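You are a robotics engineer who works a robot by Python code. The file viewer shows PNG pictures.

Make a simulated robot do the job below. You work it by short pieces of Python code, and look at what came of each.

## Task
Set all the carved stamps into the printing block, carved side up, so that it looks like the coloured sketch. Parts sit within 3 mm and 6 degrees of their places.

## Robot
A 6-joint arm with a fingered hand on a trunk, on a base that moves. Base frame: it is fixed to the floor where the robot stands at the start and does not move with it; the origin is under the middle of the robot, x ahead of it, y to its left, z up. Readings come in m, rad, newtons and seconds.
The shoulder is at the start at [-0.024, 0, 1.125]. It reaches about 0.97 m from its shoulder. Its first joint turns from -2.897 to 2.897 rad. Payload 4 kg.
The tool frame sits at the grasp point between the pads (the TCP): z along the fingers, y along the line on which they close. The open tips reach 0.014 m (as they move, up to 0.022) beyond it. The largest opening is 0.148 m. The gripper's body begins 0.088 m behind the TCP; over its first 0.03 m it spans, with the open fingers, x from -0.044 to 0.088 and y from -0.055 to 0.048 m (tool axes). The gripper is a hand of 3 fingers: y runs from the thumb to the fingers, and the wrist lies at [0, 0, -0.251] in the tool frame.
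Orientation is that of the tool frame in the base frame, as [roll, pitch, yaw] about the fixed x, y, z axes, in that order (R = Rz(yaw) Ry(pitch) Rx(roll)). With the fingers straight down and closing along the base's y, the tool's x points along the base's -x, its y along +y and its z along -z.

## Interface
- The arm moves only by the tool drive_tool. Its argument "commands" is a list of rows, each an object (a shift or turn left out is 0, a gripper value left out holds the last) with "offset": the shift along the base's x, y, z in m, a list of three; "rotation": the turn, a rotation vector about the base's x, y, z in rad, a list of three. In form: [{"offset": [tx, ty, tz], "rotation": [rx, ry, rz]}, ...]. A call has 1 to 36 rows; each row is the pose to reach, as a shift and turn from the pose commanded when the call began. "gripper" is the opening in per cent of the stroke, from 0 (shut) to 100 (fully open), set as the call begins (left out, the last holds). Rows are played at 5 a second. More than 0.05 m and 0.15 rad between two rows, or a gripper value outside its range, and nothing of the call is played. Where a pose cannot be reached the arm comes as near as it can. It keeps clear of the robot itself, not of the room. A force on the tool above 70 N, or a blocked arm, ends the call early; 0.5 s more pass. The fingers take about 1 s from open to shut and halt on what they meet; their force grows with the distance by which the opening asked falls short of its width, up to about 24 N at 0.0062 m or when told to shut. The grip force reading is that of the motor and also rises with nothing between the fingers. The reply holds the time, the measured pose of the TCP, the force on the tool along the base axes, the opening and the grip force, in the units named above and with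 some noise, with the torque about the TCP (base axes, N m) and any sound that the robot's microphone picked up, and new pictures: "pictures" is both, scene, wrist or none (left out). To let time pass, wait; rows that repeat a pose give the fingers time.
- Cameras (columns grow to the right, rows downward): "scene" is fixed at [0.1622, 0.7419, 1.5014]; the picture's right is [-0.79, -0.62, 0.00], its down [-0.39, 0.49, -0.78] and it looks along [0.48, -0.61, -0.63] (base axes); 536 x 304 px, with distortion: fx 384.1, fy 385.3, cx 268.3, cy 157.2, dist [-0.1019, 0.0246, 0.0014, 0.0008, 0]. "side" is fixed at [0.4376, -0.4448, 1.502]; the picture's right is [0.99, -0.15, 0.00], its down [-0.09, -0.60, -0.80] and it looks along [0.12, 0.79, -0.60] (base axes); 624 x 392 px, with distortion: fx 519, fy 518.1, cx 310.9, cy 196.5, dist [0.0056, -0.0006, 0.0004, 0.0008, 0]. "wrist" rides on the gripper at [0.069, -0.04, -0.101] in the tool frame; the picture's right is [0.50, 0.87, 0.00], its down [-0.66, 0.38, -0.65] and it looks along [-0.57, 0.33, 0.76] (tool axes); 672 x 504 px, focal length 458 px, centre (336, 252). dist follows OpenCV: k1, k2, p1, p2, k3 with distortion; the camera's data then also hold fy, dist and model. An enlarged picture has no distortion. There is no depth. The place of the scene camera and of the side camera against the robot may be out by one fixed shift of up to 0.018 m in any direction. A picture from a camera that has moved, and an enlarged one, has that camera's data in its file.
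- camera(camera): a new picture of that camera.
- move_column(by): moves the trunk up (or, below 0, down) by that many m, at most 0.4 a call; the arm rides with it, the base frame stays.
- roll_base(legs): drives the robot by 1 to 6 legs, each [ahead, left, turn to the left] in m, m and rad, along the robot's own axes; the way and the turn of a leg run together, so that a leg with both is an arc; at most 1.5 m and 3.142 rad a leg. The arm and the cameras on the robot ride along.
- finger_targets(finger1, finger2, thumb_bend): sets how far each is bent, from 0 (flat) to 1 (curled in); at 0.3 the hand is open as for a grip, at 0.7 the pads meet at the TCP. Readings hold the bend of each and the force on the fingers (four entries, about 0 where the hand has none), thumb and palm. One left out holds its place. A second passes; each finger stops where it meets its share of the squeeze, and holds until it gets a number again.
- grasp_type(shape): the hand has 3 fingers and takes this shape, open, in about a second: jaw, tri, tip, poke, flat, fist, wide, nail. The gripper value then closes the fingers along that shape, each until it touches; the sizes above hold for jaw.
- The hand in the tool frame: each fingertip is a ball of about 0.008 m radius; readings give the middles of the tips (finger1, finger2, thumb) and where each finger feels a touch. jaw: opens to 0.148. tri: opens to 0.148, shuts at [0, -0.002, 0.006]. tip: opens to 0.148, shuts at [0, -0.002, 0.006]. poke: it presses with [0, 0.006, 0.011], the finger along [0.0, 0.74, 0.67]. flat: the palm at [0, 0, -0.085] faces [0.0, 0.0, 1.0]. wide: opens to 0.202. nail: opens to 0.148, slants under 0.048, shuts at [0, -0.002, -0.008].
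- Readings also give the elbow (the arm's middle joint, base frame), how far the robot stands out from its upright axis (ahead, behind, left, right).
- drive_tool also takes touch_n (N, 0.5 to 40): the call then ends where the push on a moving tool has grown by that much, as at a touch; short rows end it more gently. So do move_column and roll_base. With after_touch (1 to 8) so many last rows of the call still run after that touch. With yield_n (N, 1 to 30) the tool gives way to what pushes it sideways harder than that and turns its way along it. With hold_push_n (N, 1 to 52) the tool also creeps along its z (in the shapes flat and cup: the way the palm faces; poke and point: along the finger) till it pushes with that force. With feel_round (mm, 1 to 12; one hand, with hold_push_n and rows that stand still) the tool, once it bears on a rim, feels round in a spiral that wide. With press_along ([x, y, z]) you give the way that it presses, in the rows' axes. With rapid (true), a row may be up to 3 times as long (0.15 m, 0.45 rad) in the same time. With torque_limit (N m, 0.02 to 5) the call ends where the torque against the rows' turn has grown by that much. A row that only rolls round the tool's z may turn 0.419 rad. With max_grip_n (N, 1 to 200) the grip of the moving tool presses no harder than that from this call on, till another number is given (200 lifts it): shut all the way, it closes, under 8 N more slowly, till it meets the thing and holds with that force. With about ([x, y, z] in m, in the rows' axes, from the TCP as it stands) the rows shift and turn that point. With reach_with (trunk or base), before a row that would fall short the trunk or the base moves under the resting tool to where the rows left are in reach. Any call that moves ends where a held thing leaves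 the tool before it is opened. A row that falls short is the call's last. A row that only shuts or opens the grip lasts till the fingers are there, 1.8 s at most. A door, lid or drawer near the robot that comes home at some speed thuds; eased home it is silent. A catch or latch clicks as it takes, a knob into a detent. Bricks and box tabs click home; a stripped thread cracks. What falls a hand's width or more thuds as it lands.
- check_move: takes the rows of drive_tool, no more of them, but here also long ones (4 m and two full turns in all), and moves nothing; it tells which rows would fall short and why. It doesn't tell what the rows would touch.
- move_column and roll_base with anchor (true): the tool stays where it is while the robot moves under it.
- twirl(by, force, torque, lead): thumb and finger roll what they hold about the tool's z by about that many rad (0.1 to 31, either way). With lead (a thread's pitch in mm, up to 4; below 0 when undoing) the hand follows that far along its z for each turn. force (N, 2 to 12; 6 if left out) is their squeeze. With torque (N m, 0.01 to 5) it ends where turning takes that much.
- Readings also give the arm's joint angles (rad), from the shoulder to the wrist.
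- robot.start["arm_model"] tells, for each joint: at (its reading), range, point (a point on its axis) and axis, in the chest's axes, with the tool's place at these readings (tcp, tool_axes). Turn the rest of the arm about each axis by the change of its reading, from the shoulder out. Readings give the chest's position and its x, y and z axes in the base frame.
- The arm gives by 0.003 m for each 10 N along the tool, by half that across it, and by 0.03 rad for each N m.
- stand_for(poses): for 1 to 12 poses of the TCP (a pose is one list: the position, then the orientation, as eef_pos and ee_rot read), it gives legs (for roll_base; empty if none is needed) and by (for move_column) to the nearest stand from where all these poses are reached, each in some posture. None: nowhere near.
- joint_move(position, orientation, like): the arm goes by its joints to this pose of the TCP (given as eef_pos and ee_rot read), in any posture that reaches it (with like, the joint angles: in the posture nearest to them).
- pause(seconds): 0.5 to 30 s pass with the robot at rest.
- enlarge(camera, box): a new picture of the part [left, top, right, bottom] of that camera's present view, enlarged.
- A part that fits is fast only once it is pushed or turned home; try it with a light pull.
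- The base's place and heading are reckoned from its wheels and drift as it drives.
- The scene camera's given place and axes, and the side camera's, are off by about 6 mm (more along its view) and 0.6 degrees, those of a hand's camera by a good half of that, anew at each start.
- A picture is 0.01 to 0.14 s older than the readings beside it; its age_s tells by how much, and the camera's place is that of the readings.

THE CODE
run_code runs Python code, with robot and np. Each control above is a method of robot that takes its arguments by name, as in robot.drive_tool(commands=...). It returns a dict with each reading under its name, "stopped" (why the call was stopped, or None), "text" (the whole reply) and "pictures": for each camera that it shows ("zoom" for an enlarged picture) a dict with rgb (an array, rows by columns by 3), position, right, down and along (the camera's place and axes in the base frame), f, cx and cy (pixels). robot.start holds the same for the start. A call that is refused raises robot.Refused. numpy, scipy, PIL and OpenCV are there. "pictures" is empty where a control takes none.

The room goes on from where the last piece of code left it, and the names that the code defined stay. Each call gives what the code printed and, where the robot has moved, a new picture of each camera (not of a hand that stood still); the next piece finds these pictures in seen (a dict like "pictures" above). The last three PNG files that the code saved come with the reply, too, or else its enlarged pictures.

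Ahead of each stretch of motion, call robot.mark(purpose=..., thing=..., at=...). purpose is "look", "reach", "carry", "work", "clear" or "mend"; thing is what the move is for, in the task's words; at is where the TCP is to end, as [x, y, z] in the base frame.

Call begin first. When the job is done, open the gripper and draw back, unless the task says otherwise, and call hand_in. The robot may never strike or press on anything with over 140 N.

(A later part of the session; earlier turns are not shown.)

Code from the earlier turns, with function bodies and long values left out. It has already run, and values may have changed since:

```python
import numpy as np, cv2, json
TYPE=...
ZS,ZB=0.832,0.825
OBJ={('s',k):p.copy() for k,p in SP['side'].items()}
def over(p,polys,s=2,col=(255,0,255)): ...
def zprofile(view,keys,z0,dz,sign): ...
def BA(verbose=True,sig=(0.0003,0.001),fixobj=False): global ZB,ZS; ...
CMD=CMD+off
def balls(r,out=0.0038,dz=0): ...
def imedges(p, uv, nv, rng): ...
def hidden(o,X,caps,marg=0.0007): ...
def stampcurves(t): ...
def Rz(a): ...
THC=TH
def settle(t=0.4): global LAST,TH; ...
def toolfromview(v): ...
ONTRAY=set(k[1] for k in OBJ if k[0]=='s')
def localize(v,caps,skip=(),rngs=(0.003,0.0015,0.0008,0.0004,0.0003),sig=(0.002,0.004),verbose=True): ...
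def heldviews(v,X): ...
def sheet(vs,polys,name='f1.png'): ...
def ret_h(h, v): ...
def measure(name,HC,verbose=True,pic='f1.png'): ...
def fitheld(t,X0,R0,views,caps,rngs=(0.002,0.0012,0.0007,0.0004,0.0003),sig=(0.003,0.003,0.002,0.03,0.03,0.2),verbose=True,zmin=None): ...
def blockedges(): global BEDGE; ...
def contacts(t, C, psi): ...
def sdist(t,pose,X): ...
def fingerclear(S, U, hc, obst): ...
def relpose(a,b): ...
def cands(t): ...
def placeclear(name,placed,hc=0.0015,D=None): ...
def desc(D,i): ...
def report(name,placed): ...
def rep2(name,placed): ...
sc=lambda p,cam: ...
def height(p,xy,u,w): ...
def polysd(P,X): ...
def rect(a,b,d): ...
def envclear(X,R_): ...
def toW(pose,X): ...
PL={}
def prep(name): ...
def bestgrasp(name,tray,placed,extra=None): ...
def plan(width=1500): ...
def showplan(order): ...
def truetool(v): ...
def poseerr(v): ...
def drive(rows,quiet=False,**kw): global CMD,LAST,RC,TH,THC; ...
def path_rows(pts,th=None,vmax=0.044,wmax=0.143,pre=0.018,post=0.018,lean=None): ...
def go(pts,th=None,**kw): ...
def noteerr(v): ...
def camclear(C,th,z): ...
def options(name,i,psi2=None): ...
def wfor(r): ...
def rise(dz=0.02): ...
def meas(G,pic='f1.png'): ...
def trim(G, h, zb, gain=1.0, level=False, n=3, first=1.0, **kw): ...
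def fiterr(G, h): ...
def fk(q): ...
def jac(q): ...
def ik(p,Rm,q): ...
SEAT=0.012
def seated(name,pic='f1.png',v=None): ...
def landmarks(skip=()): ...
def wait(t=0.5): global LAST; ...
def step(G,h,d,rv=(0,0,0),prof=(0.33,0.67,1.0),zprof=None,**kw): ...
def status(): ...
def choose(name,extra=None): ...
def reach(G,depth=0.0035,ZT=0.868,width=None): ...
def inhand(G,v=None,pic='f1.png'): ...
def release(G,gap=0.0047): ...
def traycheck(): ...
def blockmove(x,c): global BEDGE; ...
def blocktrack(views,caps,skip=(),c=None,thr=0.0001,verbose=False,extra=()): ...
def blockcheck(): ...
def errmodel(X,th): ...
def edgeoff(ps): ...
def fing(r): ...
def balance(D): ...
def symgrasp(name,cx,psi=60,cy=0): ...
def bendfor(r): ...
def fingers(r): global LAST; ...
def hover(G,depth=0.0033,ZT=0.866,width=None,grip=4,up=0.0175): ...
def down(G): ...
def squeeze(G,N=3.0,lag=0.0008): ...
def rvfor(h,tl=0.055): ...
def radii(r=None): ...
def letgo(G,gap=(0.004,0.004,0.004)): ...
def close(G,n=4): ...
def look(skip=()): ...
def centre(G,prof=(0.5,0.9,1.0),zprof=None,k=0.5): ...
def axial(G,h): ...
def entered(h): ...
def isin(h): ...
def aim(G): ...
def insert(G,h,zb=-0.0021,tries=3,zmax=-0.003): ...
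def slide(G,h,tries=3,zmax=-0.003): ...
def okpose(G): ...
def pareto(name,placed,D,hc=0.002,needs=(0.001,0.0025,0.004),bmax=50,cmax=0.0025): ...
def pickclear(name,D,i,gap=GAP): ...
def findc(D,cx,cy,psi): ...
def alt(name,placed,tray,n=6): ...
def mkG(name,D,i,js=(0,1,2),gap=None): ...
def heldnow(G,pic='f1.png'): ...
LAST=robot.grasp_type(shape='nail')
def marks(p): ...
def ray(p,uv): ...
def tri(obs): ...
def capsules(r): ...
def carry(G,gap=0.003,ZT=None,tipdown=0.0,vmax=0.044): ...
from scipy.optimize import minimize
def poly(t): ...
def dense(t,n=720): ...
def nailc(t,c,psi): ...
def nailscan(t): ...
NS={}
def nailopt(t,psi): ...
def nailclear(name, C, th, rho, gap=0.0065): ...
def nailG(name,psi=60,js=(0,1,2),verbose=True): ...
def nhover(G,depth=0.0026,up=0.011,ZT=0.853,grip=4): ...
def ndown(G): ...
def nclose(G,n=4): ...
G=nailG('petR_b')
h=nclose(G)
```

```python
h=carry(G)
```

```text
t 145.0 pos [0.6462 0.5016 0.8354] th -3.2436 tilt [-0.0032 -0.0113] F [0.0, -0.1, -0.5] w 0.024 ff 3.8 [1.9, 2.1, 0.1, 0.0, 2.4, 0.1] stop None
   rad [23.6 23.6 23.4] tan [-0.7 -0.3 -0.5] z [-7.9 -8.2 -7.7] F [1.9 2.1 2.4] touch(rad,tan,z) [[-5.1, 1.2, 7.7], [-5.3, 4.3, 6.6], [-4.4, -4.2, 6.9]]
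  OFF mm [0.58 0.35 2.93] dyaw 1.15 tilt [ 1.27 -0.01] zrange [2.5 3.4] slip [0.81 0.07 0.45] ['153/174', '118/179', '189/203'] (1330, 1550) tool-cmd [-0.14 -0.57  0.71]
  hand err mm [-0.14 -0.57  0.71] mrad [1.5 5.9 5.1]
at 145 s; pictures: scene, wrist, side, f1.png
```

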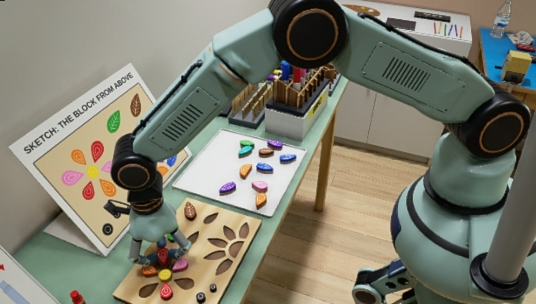

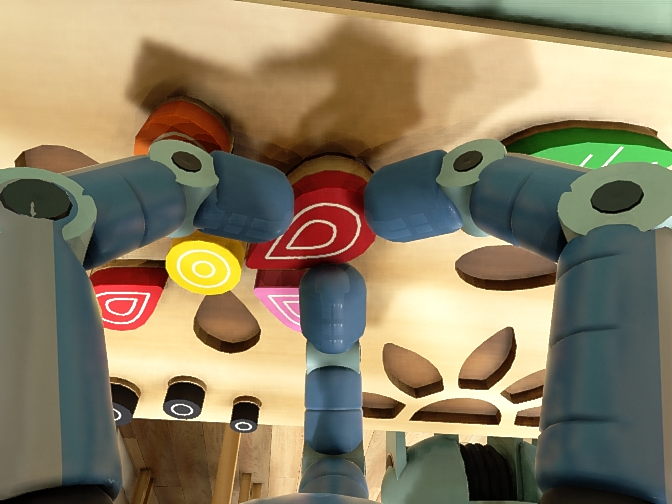

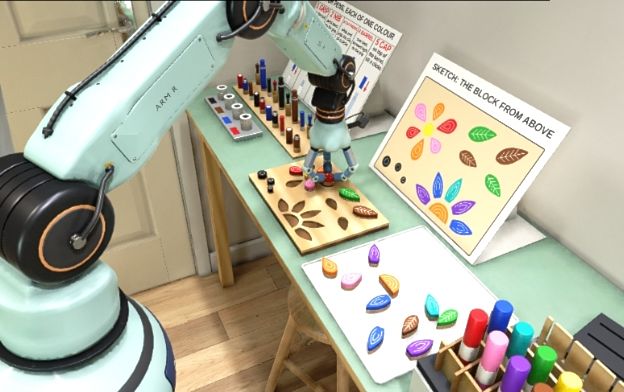

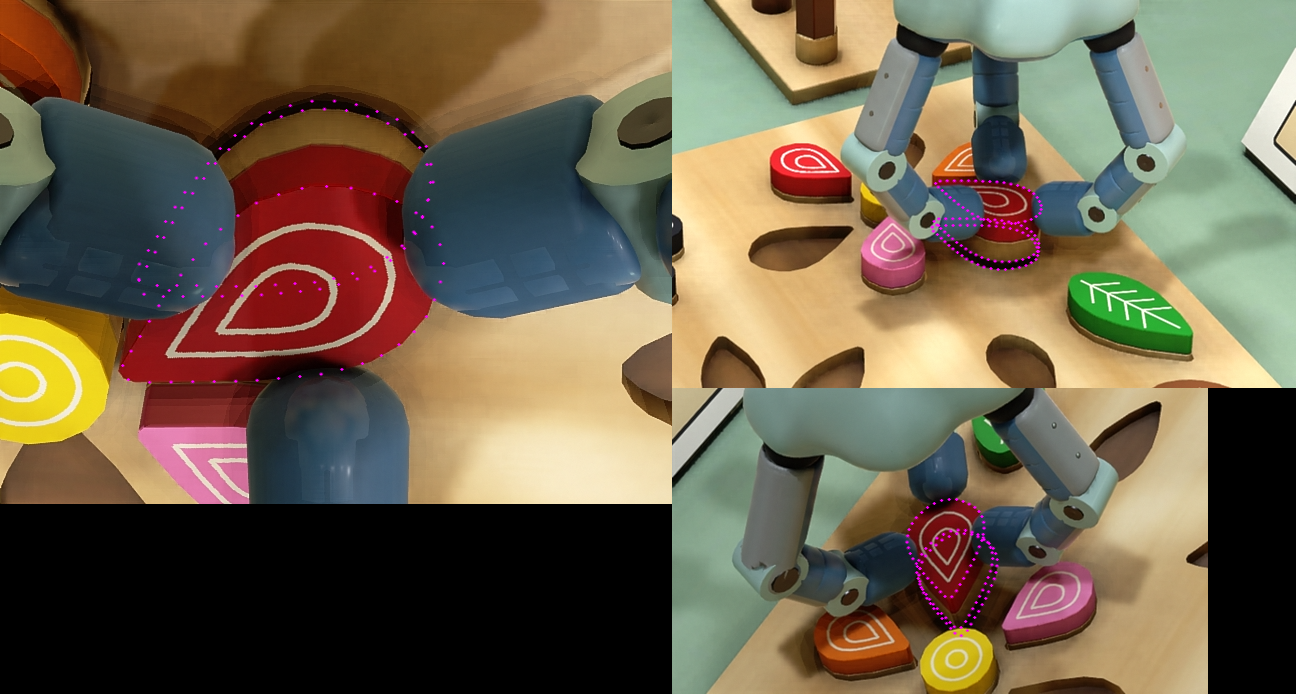

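```python
def rvfor(h,tl=0.015):
    rv=np.array([0,0,-h['dyaw']]) if abs(h['dyaw'])>0.002 else np.zeros(3); t=np.cross(h['R'][:,2],[0,0,1.0])
    return rv+(t*0.7 if np.linalg.norm(t)>tl else 0)
h=insert(G,h,zb=-0.0026,zmax=-0.0032)
if isin(h): hs=release(G,gap=0.006)
```

```text
t 146.0 pos [0.6453 0.5001 0.8324] th -3.2668 tilt [ 0.0123 -0.0142] F [1.3, 0.7, 2.6] w 0.0243 ff 4.3 [2.5, 3.3, 0.0, 0.0, 3.5, 0.1] stop None
  OFF mm [-0.61 -0.46 -0.58] dyaw 0.36 tilt [1.62 0.46] zrange [-1.1 -0.1] slip [0.31 0.31 0.34] ['118/137', '64/104', '124/136'] (1257, 1492) tool-cmd [ 0.01 -1.17  2.77]
  asked [-1.59 -0.45 -5.85] got [-1.44 -1.05 -3.79] fit 0.85
   rad [23.6 23.8 23.4] tan [-0.7  0.3 -0.5] z [-7.9 -9.3 -7.7] F [2.5 3.3 3.5] touch(rad,tan,z) [[-5.5, 1.0, 7.1], [-5.9, 3.5, 7.8], [-4.6, -3.4, 6.7]]
t 147.3 pos [0.6447 0.5016 0.8287] th -3.2758 tilt [ 0.0108 -0.0172] F [0.3, -1.3, -0.1] w 0.0239 ff 4.0 [2.3, 2.8, 0.0, 0.0, 1.8, 0.1] stop None
  OFF mm [-0.3   0.33 -3.47] dyaw -0.67 tilt [1.84 0.16] zrange [-4.  -2.9] slip [ 0.52 -0.31 -0.47] ['118/136', '85/119', '115/131'] (1213, 1412) tool-cmd [-0.68 -0.66  0.64]
  asked [ 0.51  0.48 -0.3 ] got [-0.18  0.99 -2.43] fit 0.56
IN
t 148.4 pos [0.6446 0.5015 0.8288] th -3.2758 tilt [ 0.0108 -0.0172] F [0.1, -0.6, -0.2] w 0.0345 ff 0.1 [0.0, 0.0, 0.0, 0.0, 0.0, 0.0] stop None
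petR_b SEATED top offset mm [-0.57 -0.    0.04] dyaw -0.67 tilt [-0.12 -0.25] ['203/211', '119/169', '167/193']
at 148 s; pictures: scene, wrist, side, f1.png
```

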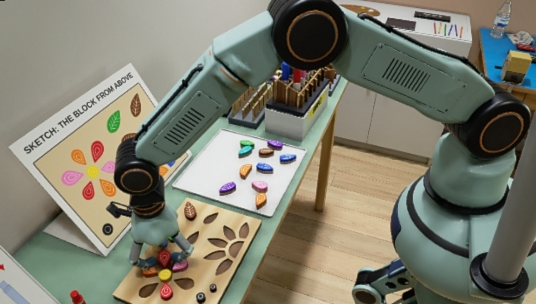

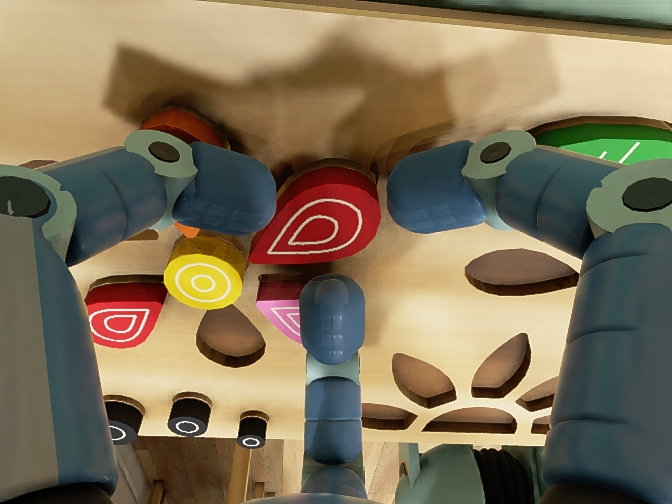

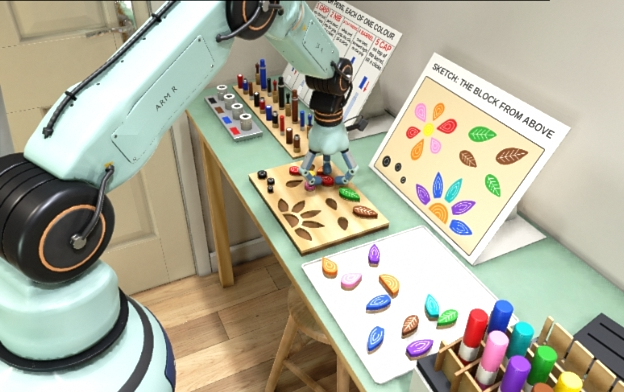

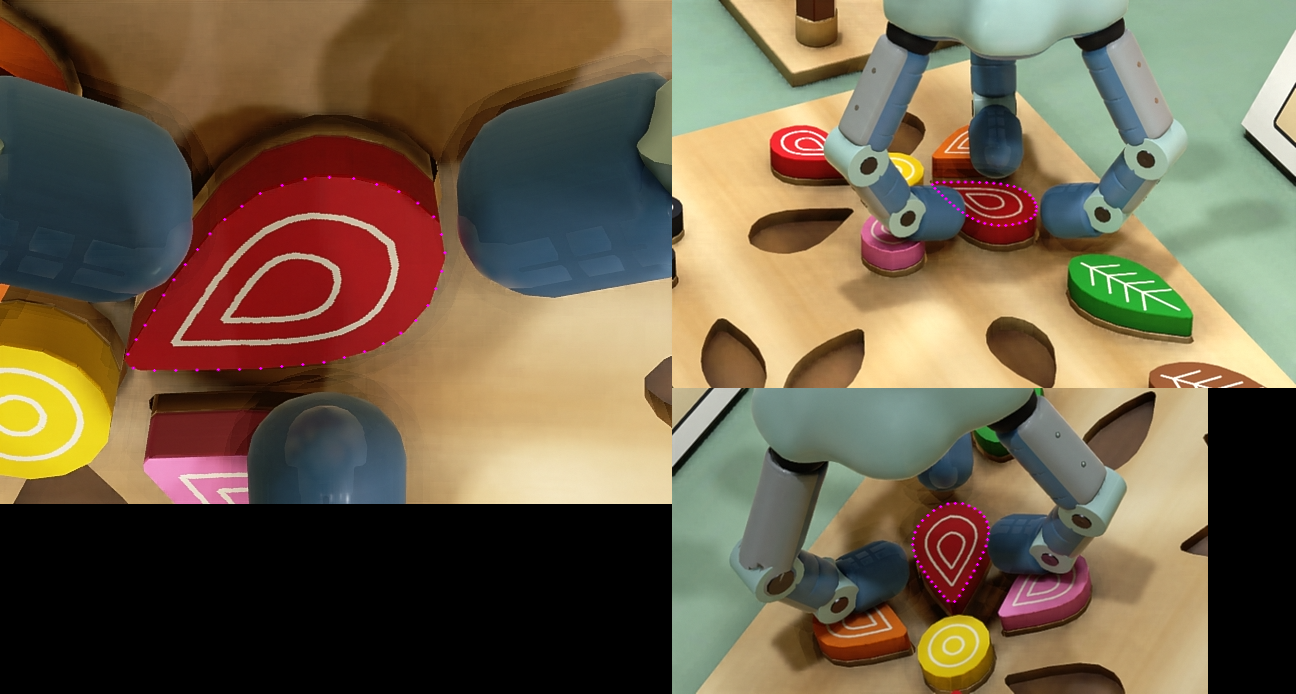

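```python
def handclear(X,th):
    env=[]
    for a in (th-np.pi/2,th+np.pi/6,th+5*np.pi/6):
        u=np.array([np.cos(a),np.sin(a)]); env+=[envclear(np.r_[X[:2]+u*0.049,X[2]+0.0146],0.011),envclear(np.r_[X[:2]+u*0.064,X[2]+0.0435],0.013)]
    for hh,R_ in((0.105,0.052),(0.15,0.045),(0.2,0.05)): env.append(envclear(np.r_[X[:2],X[2]+hh],R_))
    return float(min(env)),float(camclear(X[:2],th,X[2]))
def legcheck(A,ta,B,tb,z=0.856):
    return np.round(np.min([handclear(np.r_[A[:2]+(B[:2]-A[:2])*f,z],ta+(tb-ta)*f) for f in np.linspace(0,1,25)],0),3)
G=nailG('petP_b'); print(legcheck(CMD,THC,G['C1'],G['t1']),legcheck(G['C1'],G['t1'],G['C2'],G['t2']))
v=nhover(G); print(fing(LAST))
assert np.linalg.norm(G['off'][:2])<0.004
v=ndown(G)
```

```text
petP_b c [-4.3  0. ] rho 14.7 pos [0.626 0.199] tray room {}
   j 1 t1 -1.25 t2 -3.28 cam 0.064 env 0.011 cost 4.68
   j 2 t1 0.85 t2 -1.19 cam 0.069 env 0.011 cost 6.25
[0.092 0.095] [0.011 0.076]
t 152.3 pos [0.6229 0.1999 0.8285] th -1.2496 tilt [-0.001   0.0049] F [-0.7, 0.6, 0.4] w 0.0347 ff 0.1 [0.0, 0.0, 0.1, 0.1, 0.1, 0.0] stop None
  hand err mm [ 0.63 -0.62 -0.05] mrad [ 2.4 -0.1 -0.2]
  off from grasp pose mm [-0.62  0.33 10.12] (744, 794)
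rad [29.3 30.3 28.9] tan [ 0.4 -0.3 -1. ] z [-8.4 -8.1 -7.5] F [0.  0.  0.1]
t 153.2 pos [0.6243 0.2001 0.8191] th -1.2496 tilt [-0.0001  0.0052] F [0.5, 0.5, -0.6] w 0.0347 ff 0.1 [0.1, 0.0, 0.1, 0.2, 0.0, 0.0] stop None
  off from grasp pose mm [0.21 0.02 1.01] err [ 1.07 -0.63  1.53] (627, 672)
at 153 s; pictures: scene, wrist, side, 993_zoom.png, 994_zoom.png, 995_zoom.png
```

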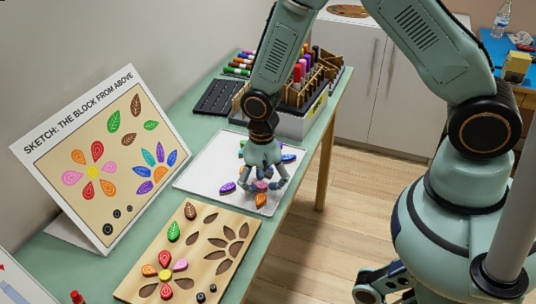

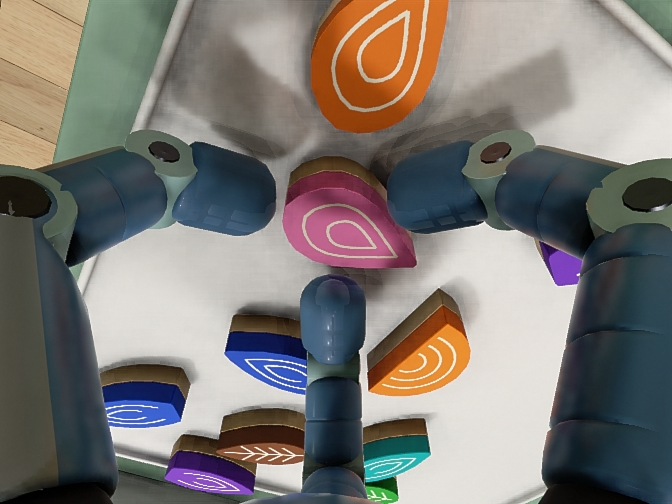

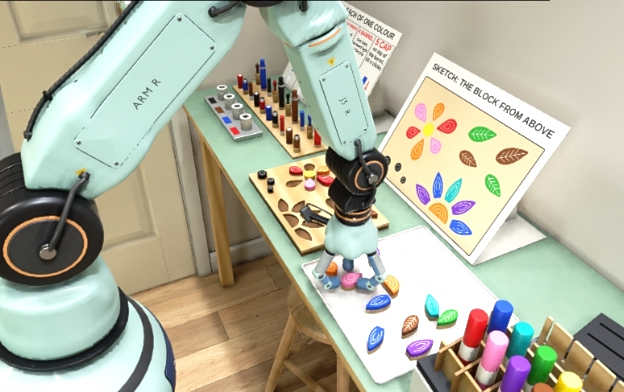

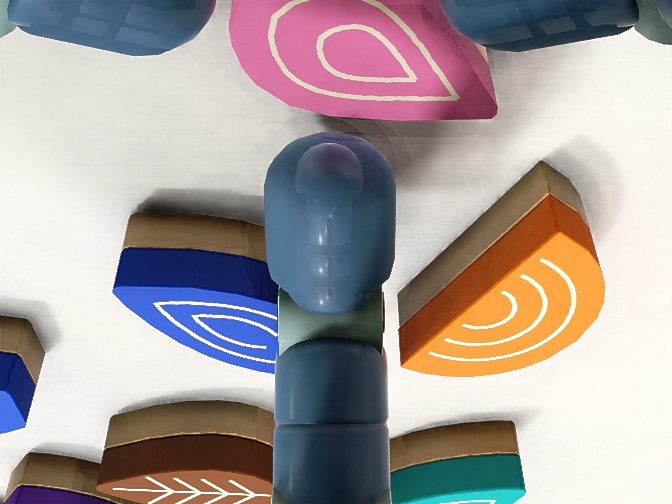

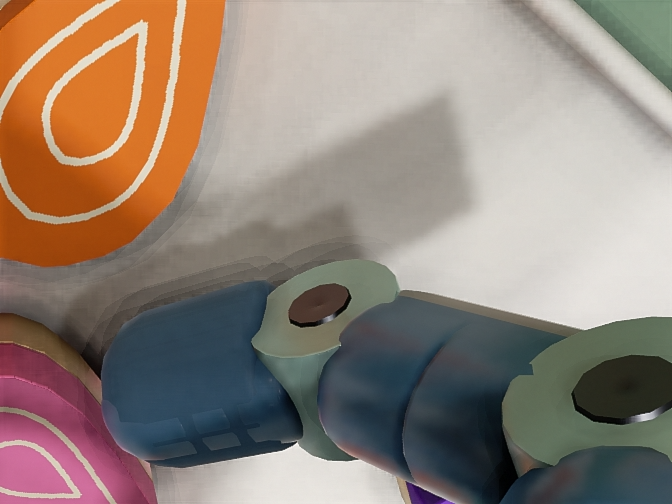

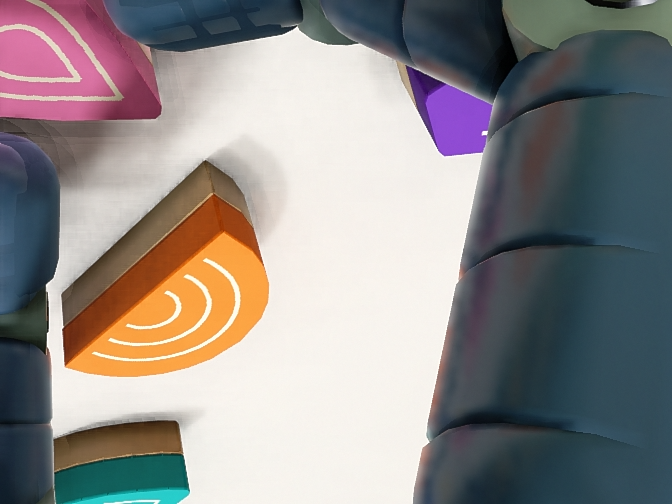

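```python
def nclose(G,n=4):
    d=-G['off']*0.7; z=G['off'][2]; d[2]=-z-0.0004 if z>-0.0004 else (0 if z>-0.0014 else -z-0.0014)
    if np.linalg.norm(d[:2])<0.0006: d[:2]=0
    r=drive([{'offset':d.tolist()}]*(5 if d.any() else 1),gripper=0,max_grip_n=n); print('  ',fing(r),r.get('mean force'))
    h=inhand(G); ff=np.array(r['finger forces'])[[0,1,4]]; tz=np.array(r['fingertips'])[:,2].mean()
    G['ok']=ff.min()>1.0 and h['frac']>0.5 and G['HT']['X'][2]-tz<0.0066 and all(q is not None for q in r['touch']); print('  top below tip points %.1f'%((G['HT']['X'][2]-tz)*1000),'OK' if G['ok'] else 'CHECK'); return h
h=nclose(G)
```

```text
t 154.3 pos [0.6245 0.2004 0.8172] th -1.2496 tilt [-0.001   0.0049] F [0.2, 0.4, 0.8] w 0.0259 ff 4.1 [3.1, 3.2, 0.1, 0.0, 2.6, 0.0] stop None
   rad [22.8 22.8 25.3] tan [-1.1  0.9  0.1] z [-9.2 -8.5 -9. ] F [3.1 3.2 2.6] touch(rad,tan,z) [[-4.7, 3.0, 7.4], [-4.8, -2.9, 5.8], [-6.8, 1.3, 6.3]] [0.11, -0.1, 0.96]
  in hand: moved mm [-1.18  0.05  0.1 ] yaw -0.59 tilt [-0.1  -0.23] tool [ 0.44  3.1  -3.29] ['160/170', '142/179', '107/161']
  top below tip points 5.6 OK
at 154 s; pictures: scene, wrist, side, f1.png
```

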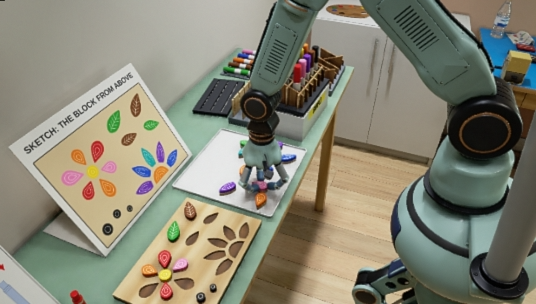

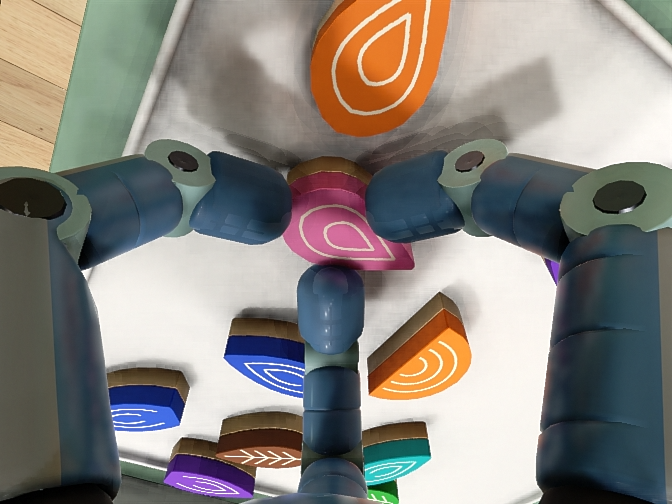

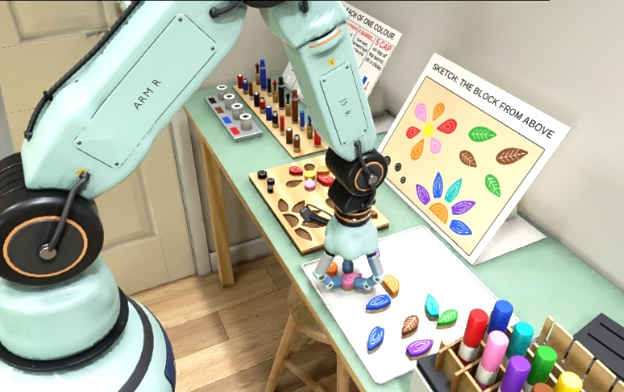

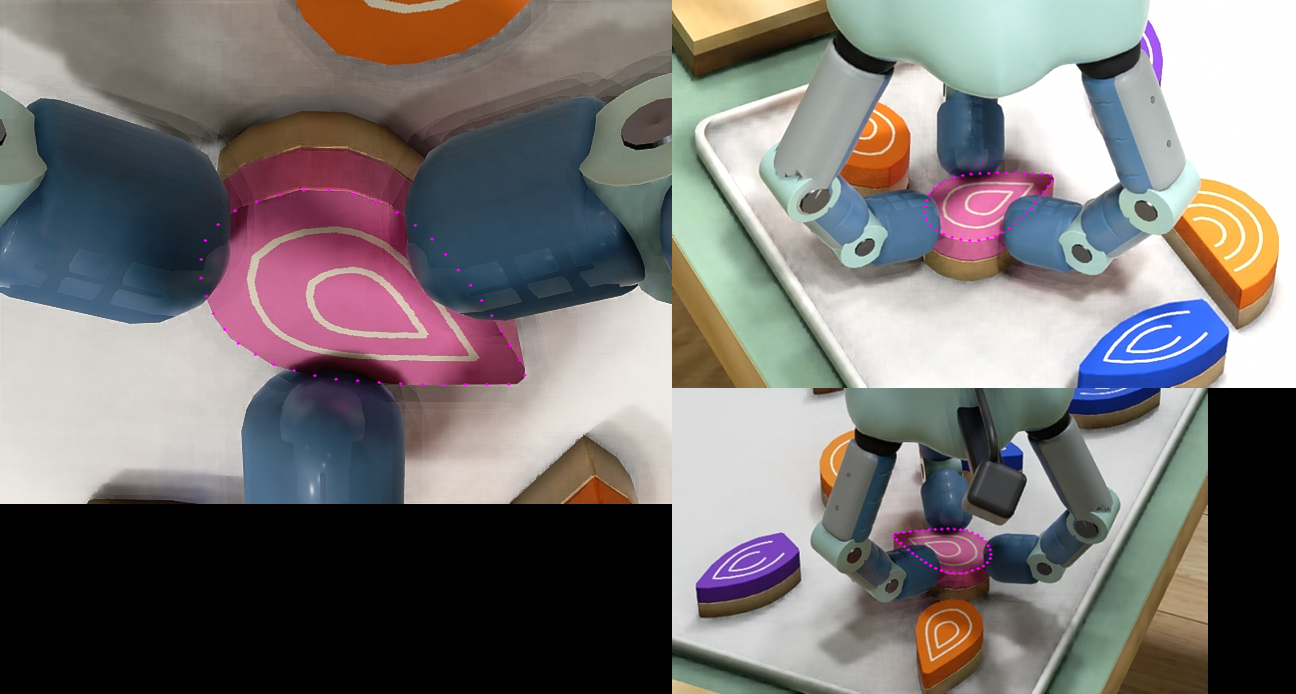

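```python
h=carry(G)
```

```text
t 158.5 pos [0.6144 0.5761 0.8324] th -3.2736 tilt [0.0002 0.0016] F [0.9, -0.2, -0.5] w 0.0249 ff 4.3 [3.1, 2.9, 0.1, 0.1, 2.3, 0.0] stop None
   rad [22.3 22.8 25.3] tan [-1.4  1.5  0.1] z [-8.3 -7.7 -9. ] F [3.1 2.9 2.3] touch(rad,tan,z) [[-4.5, 4.4, 5.6], [-4.0, -4.6, 6.2], [-5.7, 0.6, 6.3]]
  OFF mm [0.05 0.54 0.39] dyaw -0.29 tilt [-0.03  0.56] zrange [0.2 0.6] slip [-0.08 -0.06 -0.66] ['159/175', '129/226', '106/159'] (746, 932) tool-cmd [-0.22 -0.14 -0.66]
  hand err mm [-0.22 -0.14 -0.66] mrad [0.3 0.8 1.6]
at 159 s; pictures: scene, wrist, side, f1.png
```

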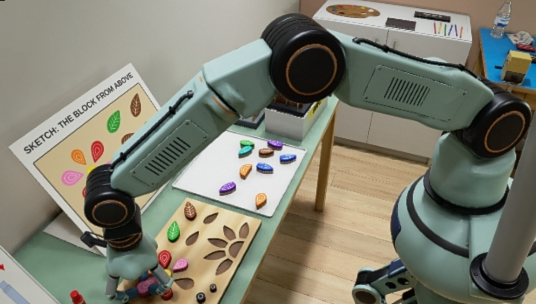

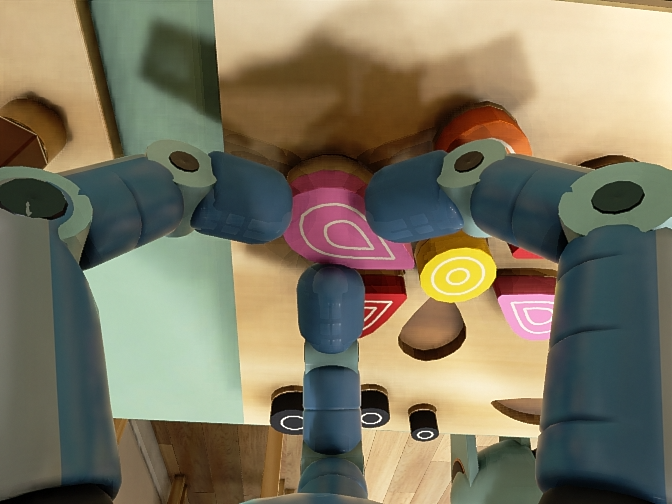

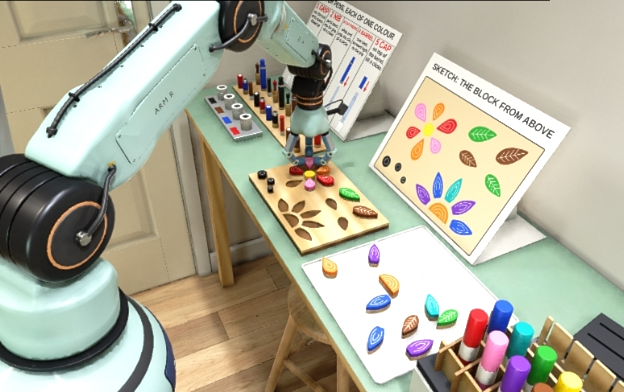

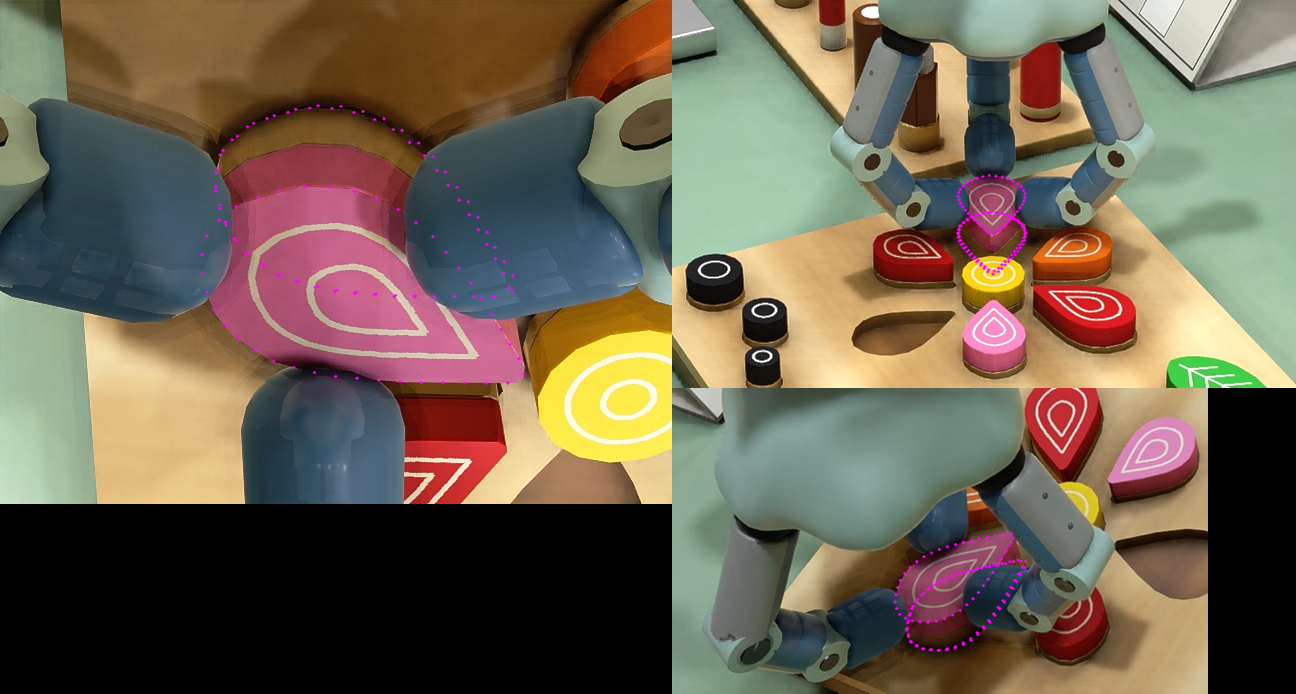

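```python
h=insert(G,h,zb=-0.0026,zmax=-0.0032)
if isin(h): hs=release(G,gap=0.006)
```

```text
t 159.8 pos [0.614  0.5753 0.8302] th -3.2716 tilt [0.0002 0.0016] F [0.3, 0.6, 0.2] w 0.0246 ff 4.0 [3.4, 2.9, 0.0, 0.0, 2.6, 0.1] stop None
  OFF mm [-0.19 -0.4  -2.72] dyaw -0.08 tilt [0.28 0.79] zrange [-3.  -2.4] slip [ 0.21  0.17 -0.  ] ['130/137', '83/161', '103/120'] (777, 946) tool-cmd [ 0.2  -0.75  0.35]
  asked [-0.77 -0.42 -4.12] got [-0.36 -1.03 -3.12] fit 0.45
   rad [22.3 23.8 25.3] tan [-1.4  0.2  0.1] z [-8.3 -9.2 -9. ] F [3.4 2.9 2.6] touch(rad,tan,z) [[-4.5, 4.6, 7.8], [-5.4, -3.3, 7.2], [-5.7, 0.7, 7.3]]
IN
t 160.9 pos [0.6139 0.5751 0.8304] th -3.2736 tilt [0.0002 0.0016] F [-0.4, 0.6, -1.0] w 0.0348 ff 0.0 [0.0, 0.0, 0.0, 0.1, 0.0, 0.1] stop None
petP_b SEATED top offset mm [-0.12 -0.36  0.11] dyaw -0.39 tilt [-0.34 -0.28] ['184/191', '135/211', '159/181']
at 161 s; pictures: scene, wrist, side, f1.png
```

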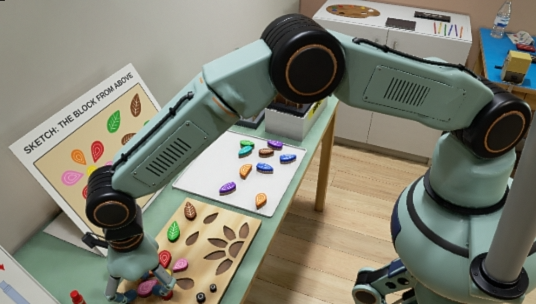

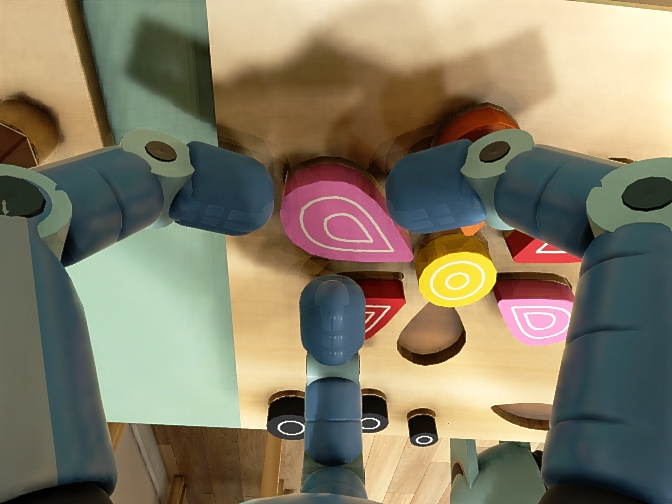

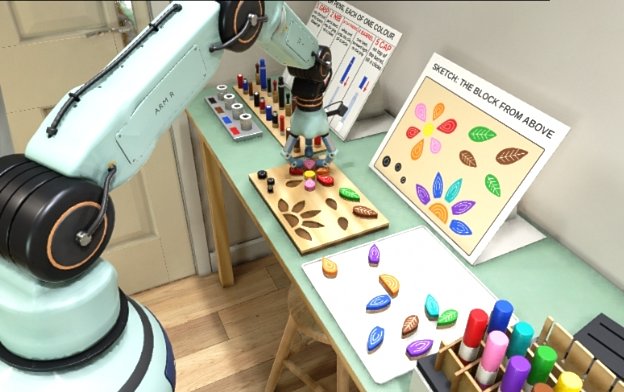

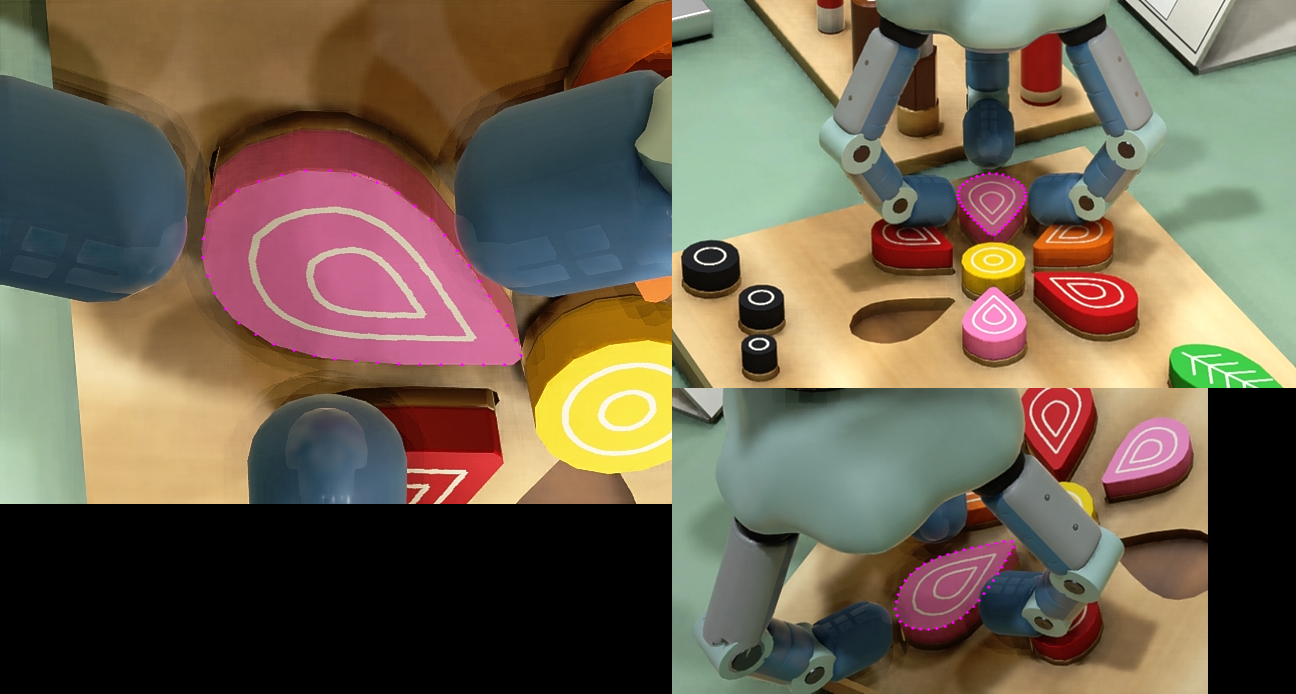

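```python
def npick(name,psi=60,js=(0,1,2),G=None,**kw):
    G=G or nailG(name,psi,js); globals()['G']=G
    a,b=legcheck(CMD,THC,G['C1'],G['t1']),legcheck(G['C1'],G['t1'],G['C2'],G['t2']); print('  room on the way',a,b); assert min(a.min(),b.min())>0.004
    v=nhover(G,**kw); assert np.linalg.norm(G['off'][:2])<0.0045
    v=ndown(G); assert np.linalg.norm(G['off'][:2])<0.003 and abs(G['off'][2])<0.0025 and max(LAST['finger forces'])<0.6,'check pose'
    return nclose(G)
h=npick('petO_b')
```

```text
petO_b c [-4.3  0. ] rho 14.7 pos [0.6   0.234] tray room {}
   j 0 t1 -1.76 t2 -3.28 cam 0.107 env 0.060 cost 3.65
   j 1 t1 0.34 t2 -1.19 cam 0.107 env 0.060 cost 5.22
  room on the way [0.011 0.075] [0.067 0.115]
t 164.1 pos [0.5981 0.2352 0.8304] th -1.7546 tilt [-0.      0.0031] F [0.3, -0.7, 1.3] w 0.0348 ff 0.1 [0.0, 0.0, 0.0, 0.1, 0.0, 0.0] stop None
  hand err mm [-0.33 -1.33  1.11] mrad [-1.7 -0.2  5.1]
  off from grasp pose mm [-1.01 -0.23 11.34] (341, 353)
t 165.0 pos [0.5993 0.2348 0.819 ] th -1.7546 tilt [-0.      0.0031] F [0.9, -0.5, 0.8] w 0.0348 ff 0.0 [0.0, 0.0, 0.0, 0.0, 0.1, 0.0] stop None
  off from grasp pose mm [ 1.35 -0.44 -0.31] err [ 1.57 -1.5   0.8 ] (323, 335)
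t 166.8 pos [0.599  0.2355 0.8194] th -1.7546 tilt [-0.0004  0.0011] F [-0.8, 0.1, 1.6] w 0.024 ff 3.6 [3.2, 3.3, 0.0, 0.0, 3.8, 0.1] stop None
   rad [22.2 23.9 24.8] tan [-0.3 -0.5  0.3] z [-8.5 -8.1 -8.1] F [3.2 3.3 3.8] touch(rad,tan,z) [[-4.6, -2.7, 7.4], [-4.6, 2.1, 5.9], [-4.7, 2.5, 5.8]] [-0.13, 0.27, 1.38]
  in hand: moved mm [-1.46  0.52  0.22] yaw -1.74 tilt [-0.24 -0.1 ] tool [ 3.59 -3.97 -2.44] ['89/118', '137/166', '121/164']
  top below tip points 5.8 OK
at 167 s; pictures: scene, wrist, side, f1.png
```

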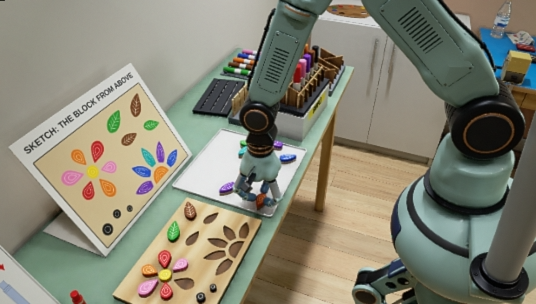

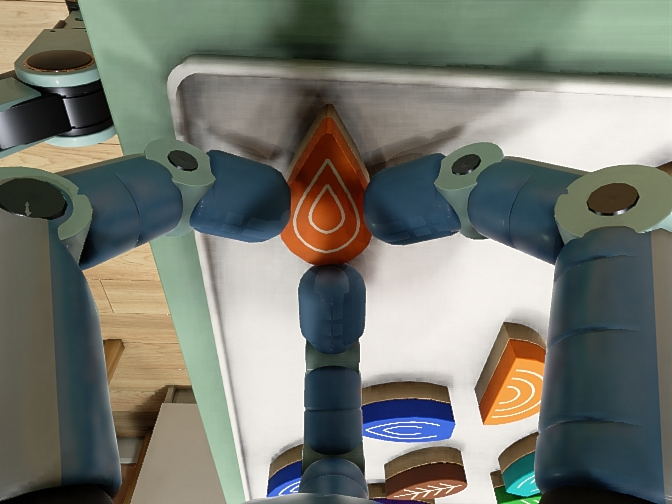

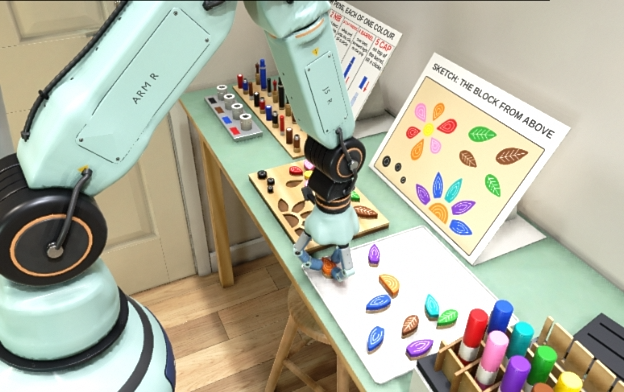

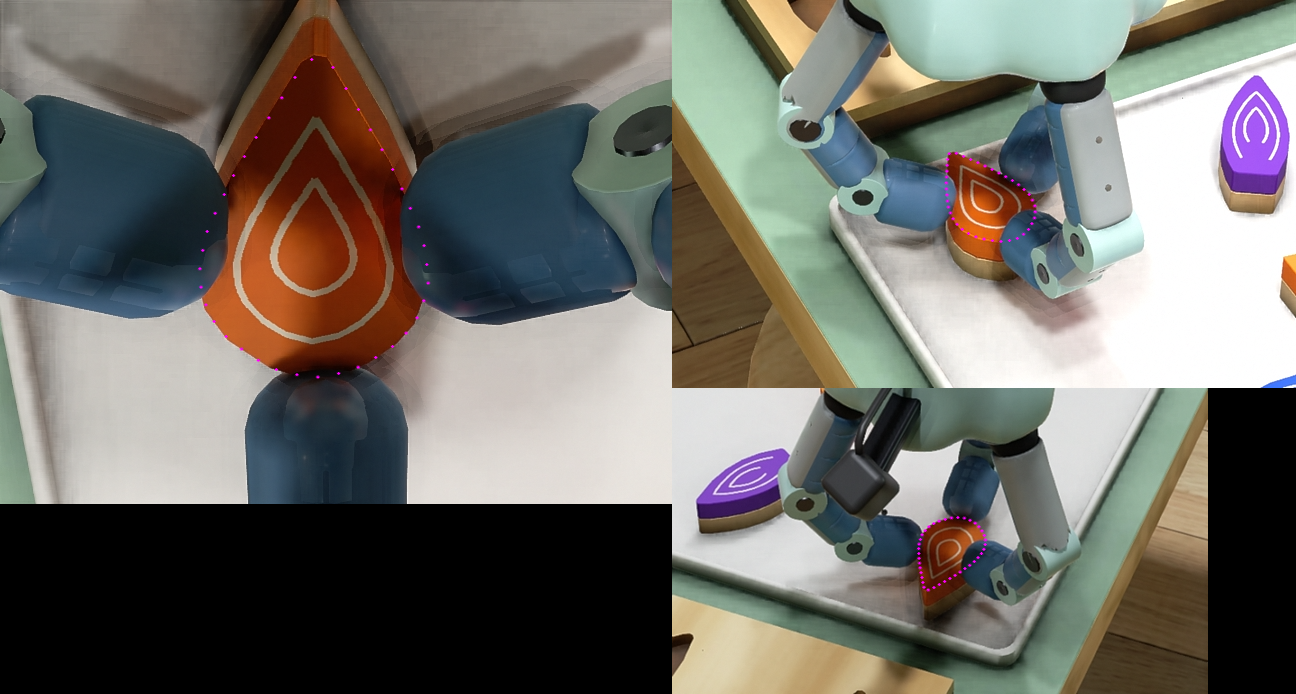

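```python
h=carry(G,gap=0.0035)
```

```text
t 170.4 pos [0.5648 0.5116 0.8345] th -3.2496 tilt [-0.0021 -0.0004] F [0.8, -0.5, 0.5] w 0.0237 ff 3.1 [3.3, 2.8, 0.1, 0.1, 3.5, 0.0] stop None
   rad [22.2 23.9 24.8] tan [-0.3 -0.5  0.3] z [-8.5 -8.1 -8.1] F [3.3 2.8 3.5] touch(rad,tan,z) [[-4.9, -3.7, 7.8], [-6.3, 2.8, 7.5], [-5.2, 3.9, 6.8]]
  OFF mm [ 1.3  -0.33  2.54] dyaw 0.03 tilt [-1.23  0.78] zrange [2.1 2.9] slip [ 0.11  0.31 -0.34] ['121/138', '128/188', '152/169'] (754, 946) tool-cmd [ 0.43 -1.18  0.36]
  hand err mm [ 0.43 -1.18  0.36] mrad [-0.2  3.6 -2.3]
at 170 s; pictures: scene, wrist, side, f1.png
```

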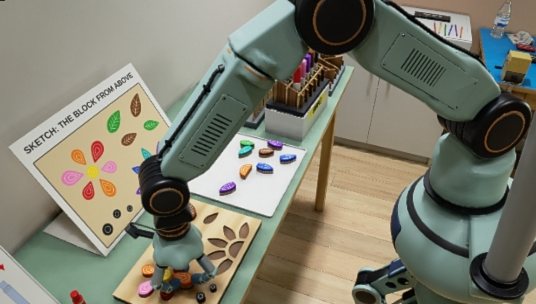

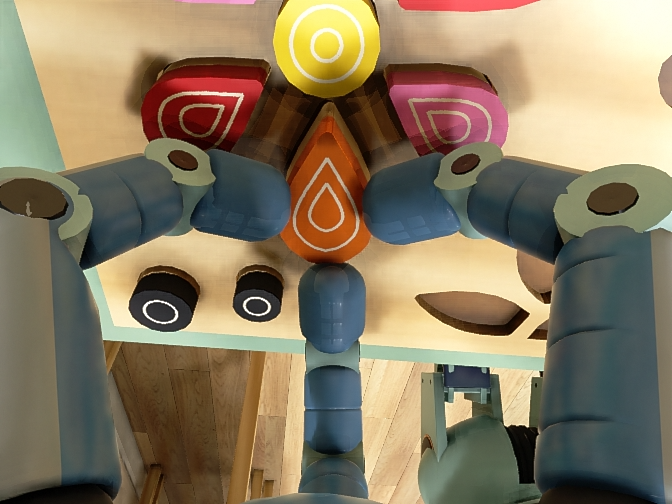

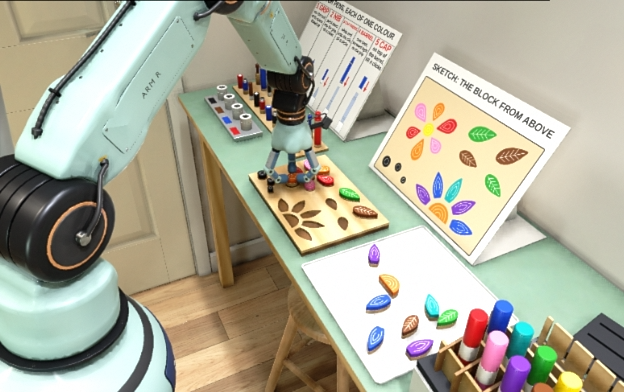

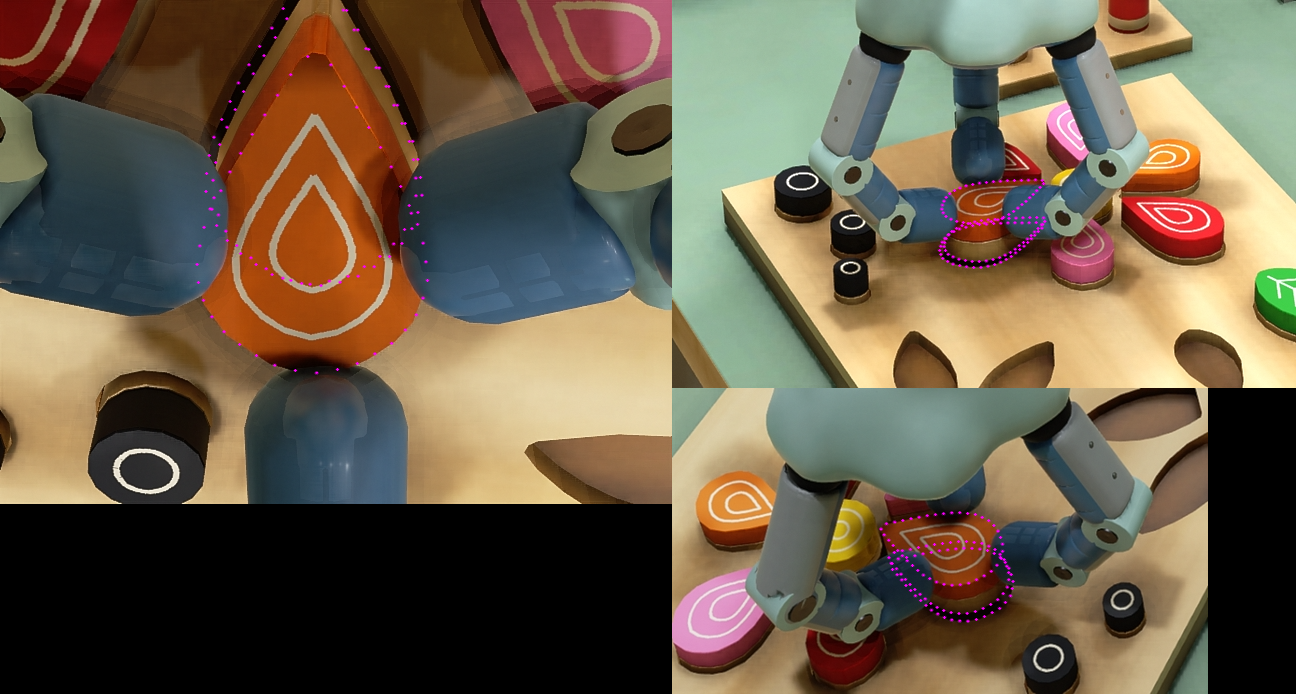

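```python
h=insert(G,h,zb=-0.0026,zmax=-0.0032)
if isin(h): hs=release(G,gap=0.006)
```

```text
t 171.5 pos [0.5637 0.5112 0.8289] th -3.2517 tilt [-0.0088  0.0116] F [2.1, 1.1, 1.0] w 0.0233 ff 4.1 [3.5, 2.3, 0.0, 0.0, 5.1, 0.1] stop None
  OFF mm [-0.35  0.12 -3.02] dyaw 1.09 tilt [ 0.46 -1.95] zrange [-3.5 -2.6] slip [ 0.72 -0.37 -0.17] ['93/118', '79/127', '121/132'] (675, 850) tool-cmd [-0.1  -0.97  0.64]
  asked [-1.37 -0.2  -5.68] got [-1.89  0.02 -5.4 ] fit 0.40
   rad [22.9 22.9 24.8] tan [-1.3 -1.   0.3] z [-7.  -8.8 -8.1] F [3.5 2.3 5.1] touch(rad,tan,z) [[-4.9, -1.8, 6.7], [-5.5, 2.9, 7.7], [-4.2, 3.8, 7.8]]
IN
t 172.6 pos [0.5628 0.5101 0.8295] th -3.2487 tilt [-0.0098  0.0117] F [0.1, 0.5, -0.5] w 0.0339 ff 0.0 [0.1, 0.0, 0.0, 0.0, 0.0, 0.1] stop None
petO_b SEATED top offset mm [-0.23 -0.45  0.09] dyaw -1.20 tilt [-0.09 -0.29] ['156/162', '111/169', '159/187']
at 173 s; pictures: scene, wrist, side, f1.png
```

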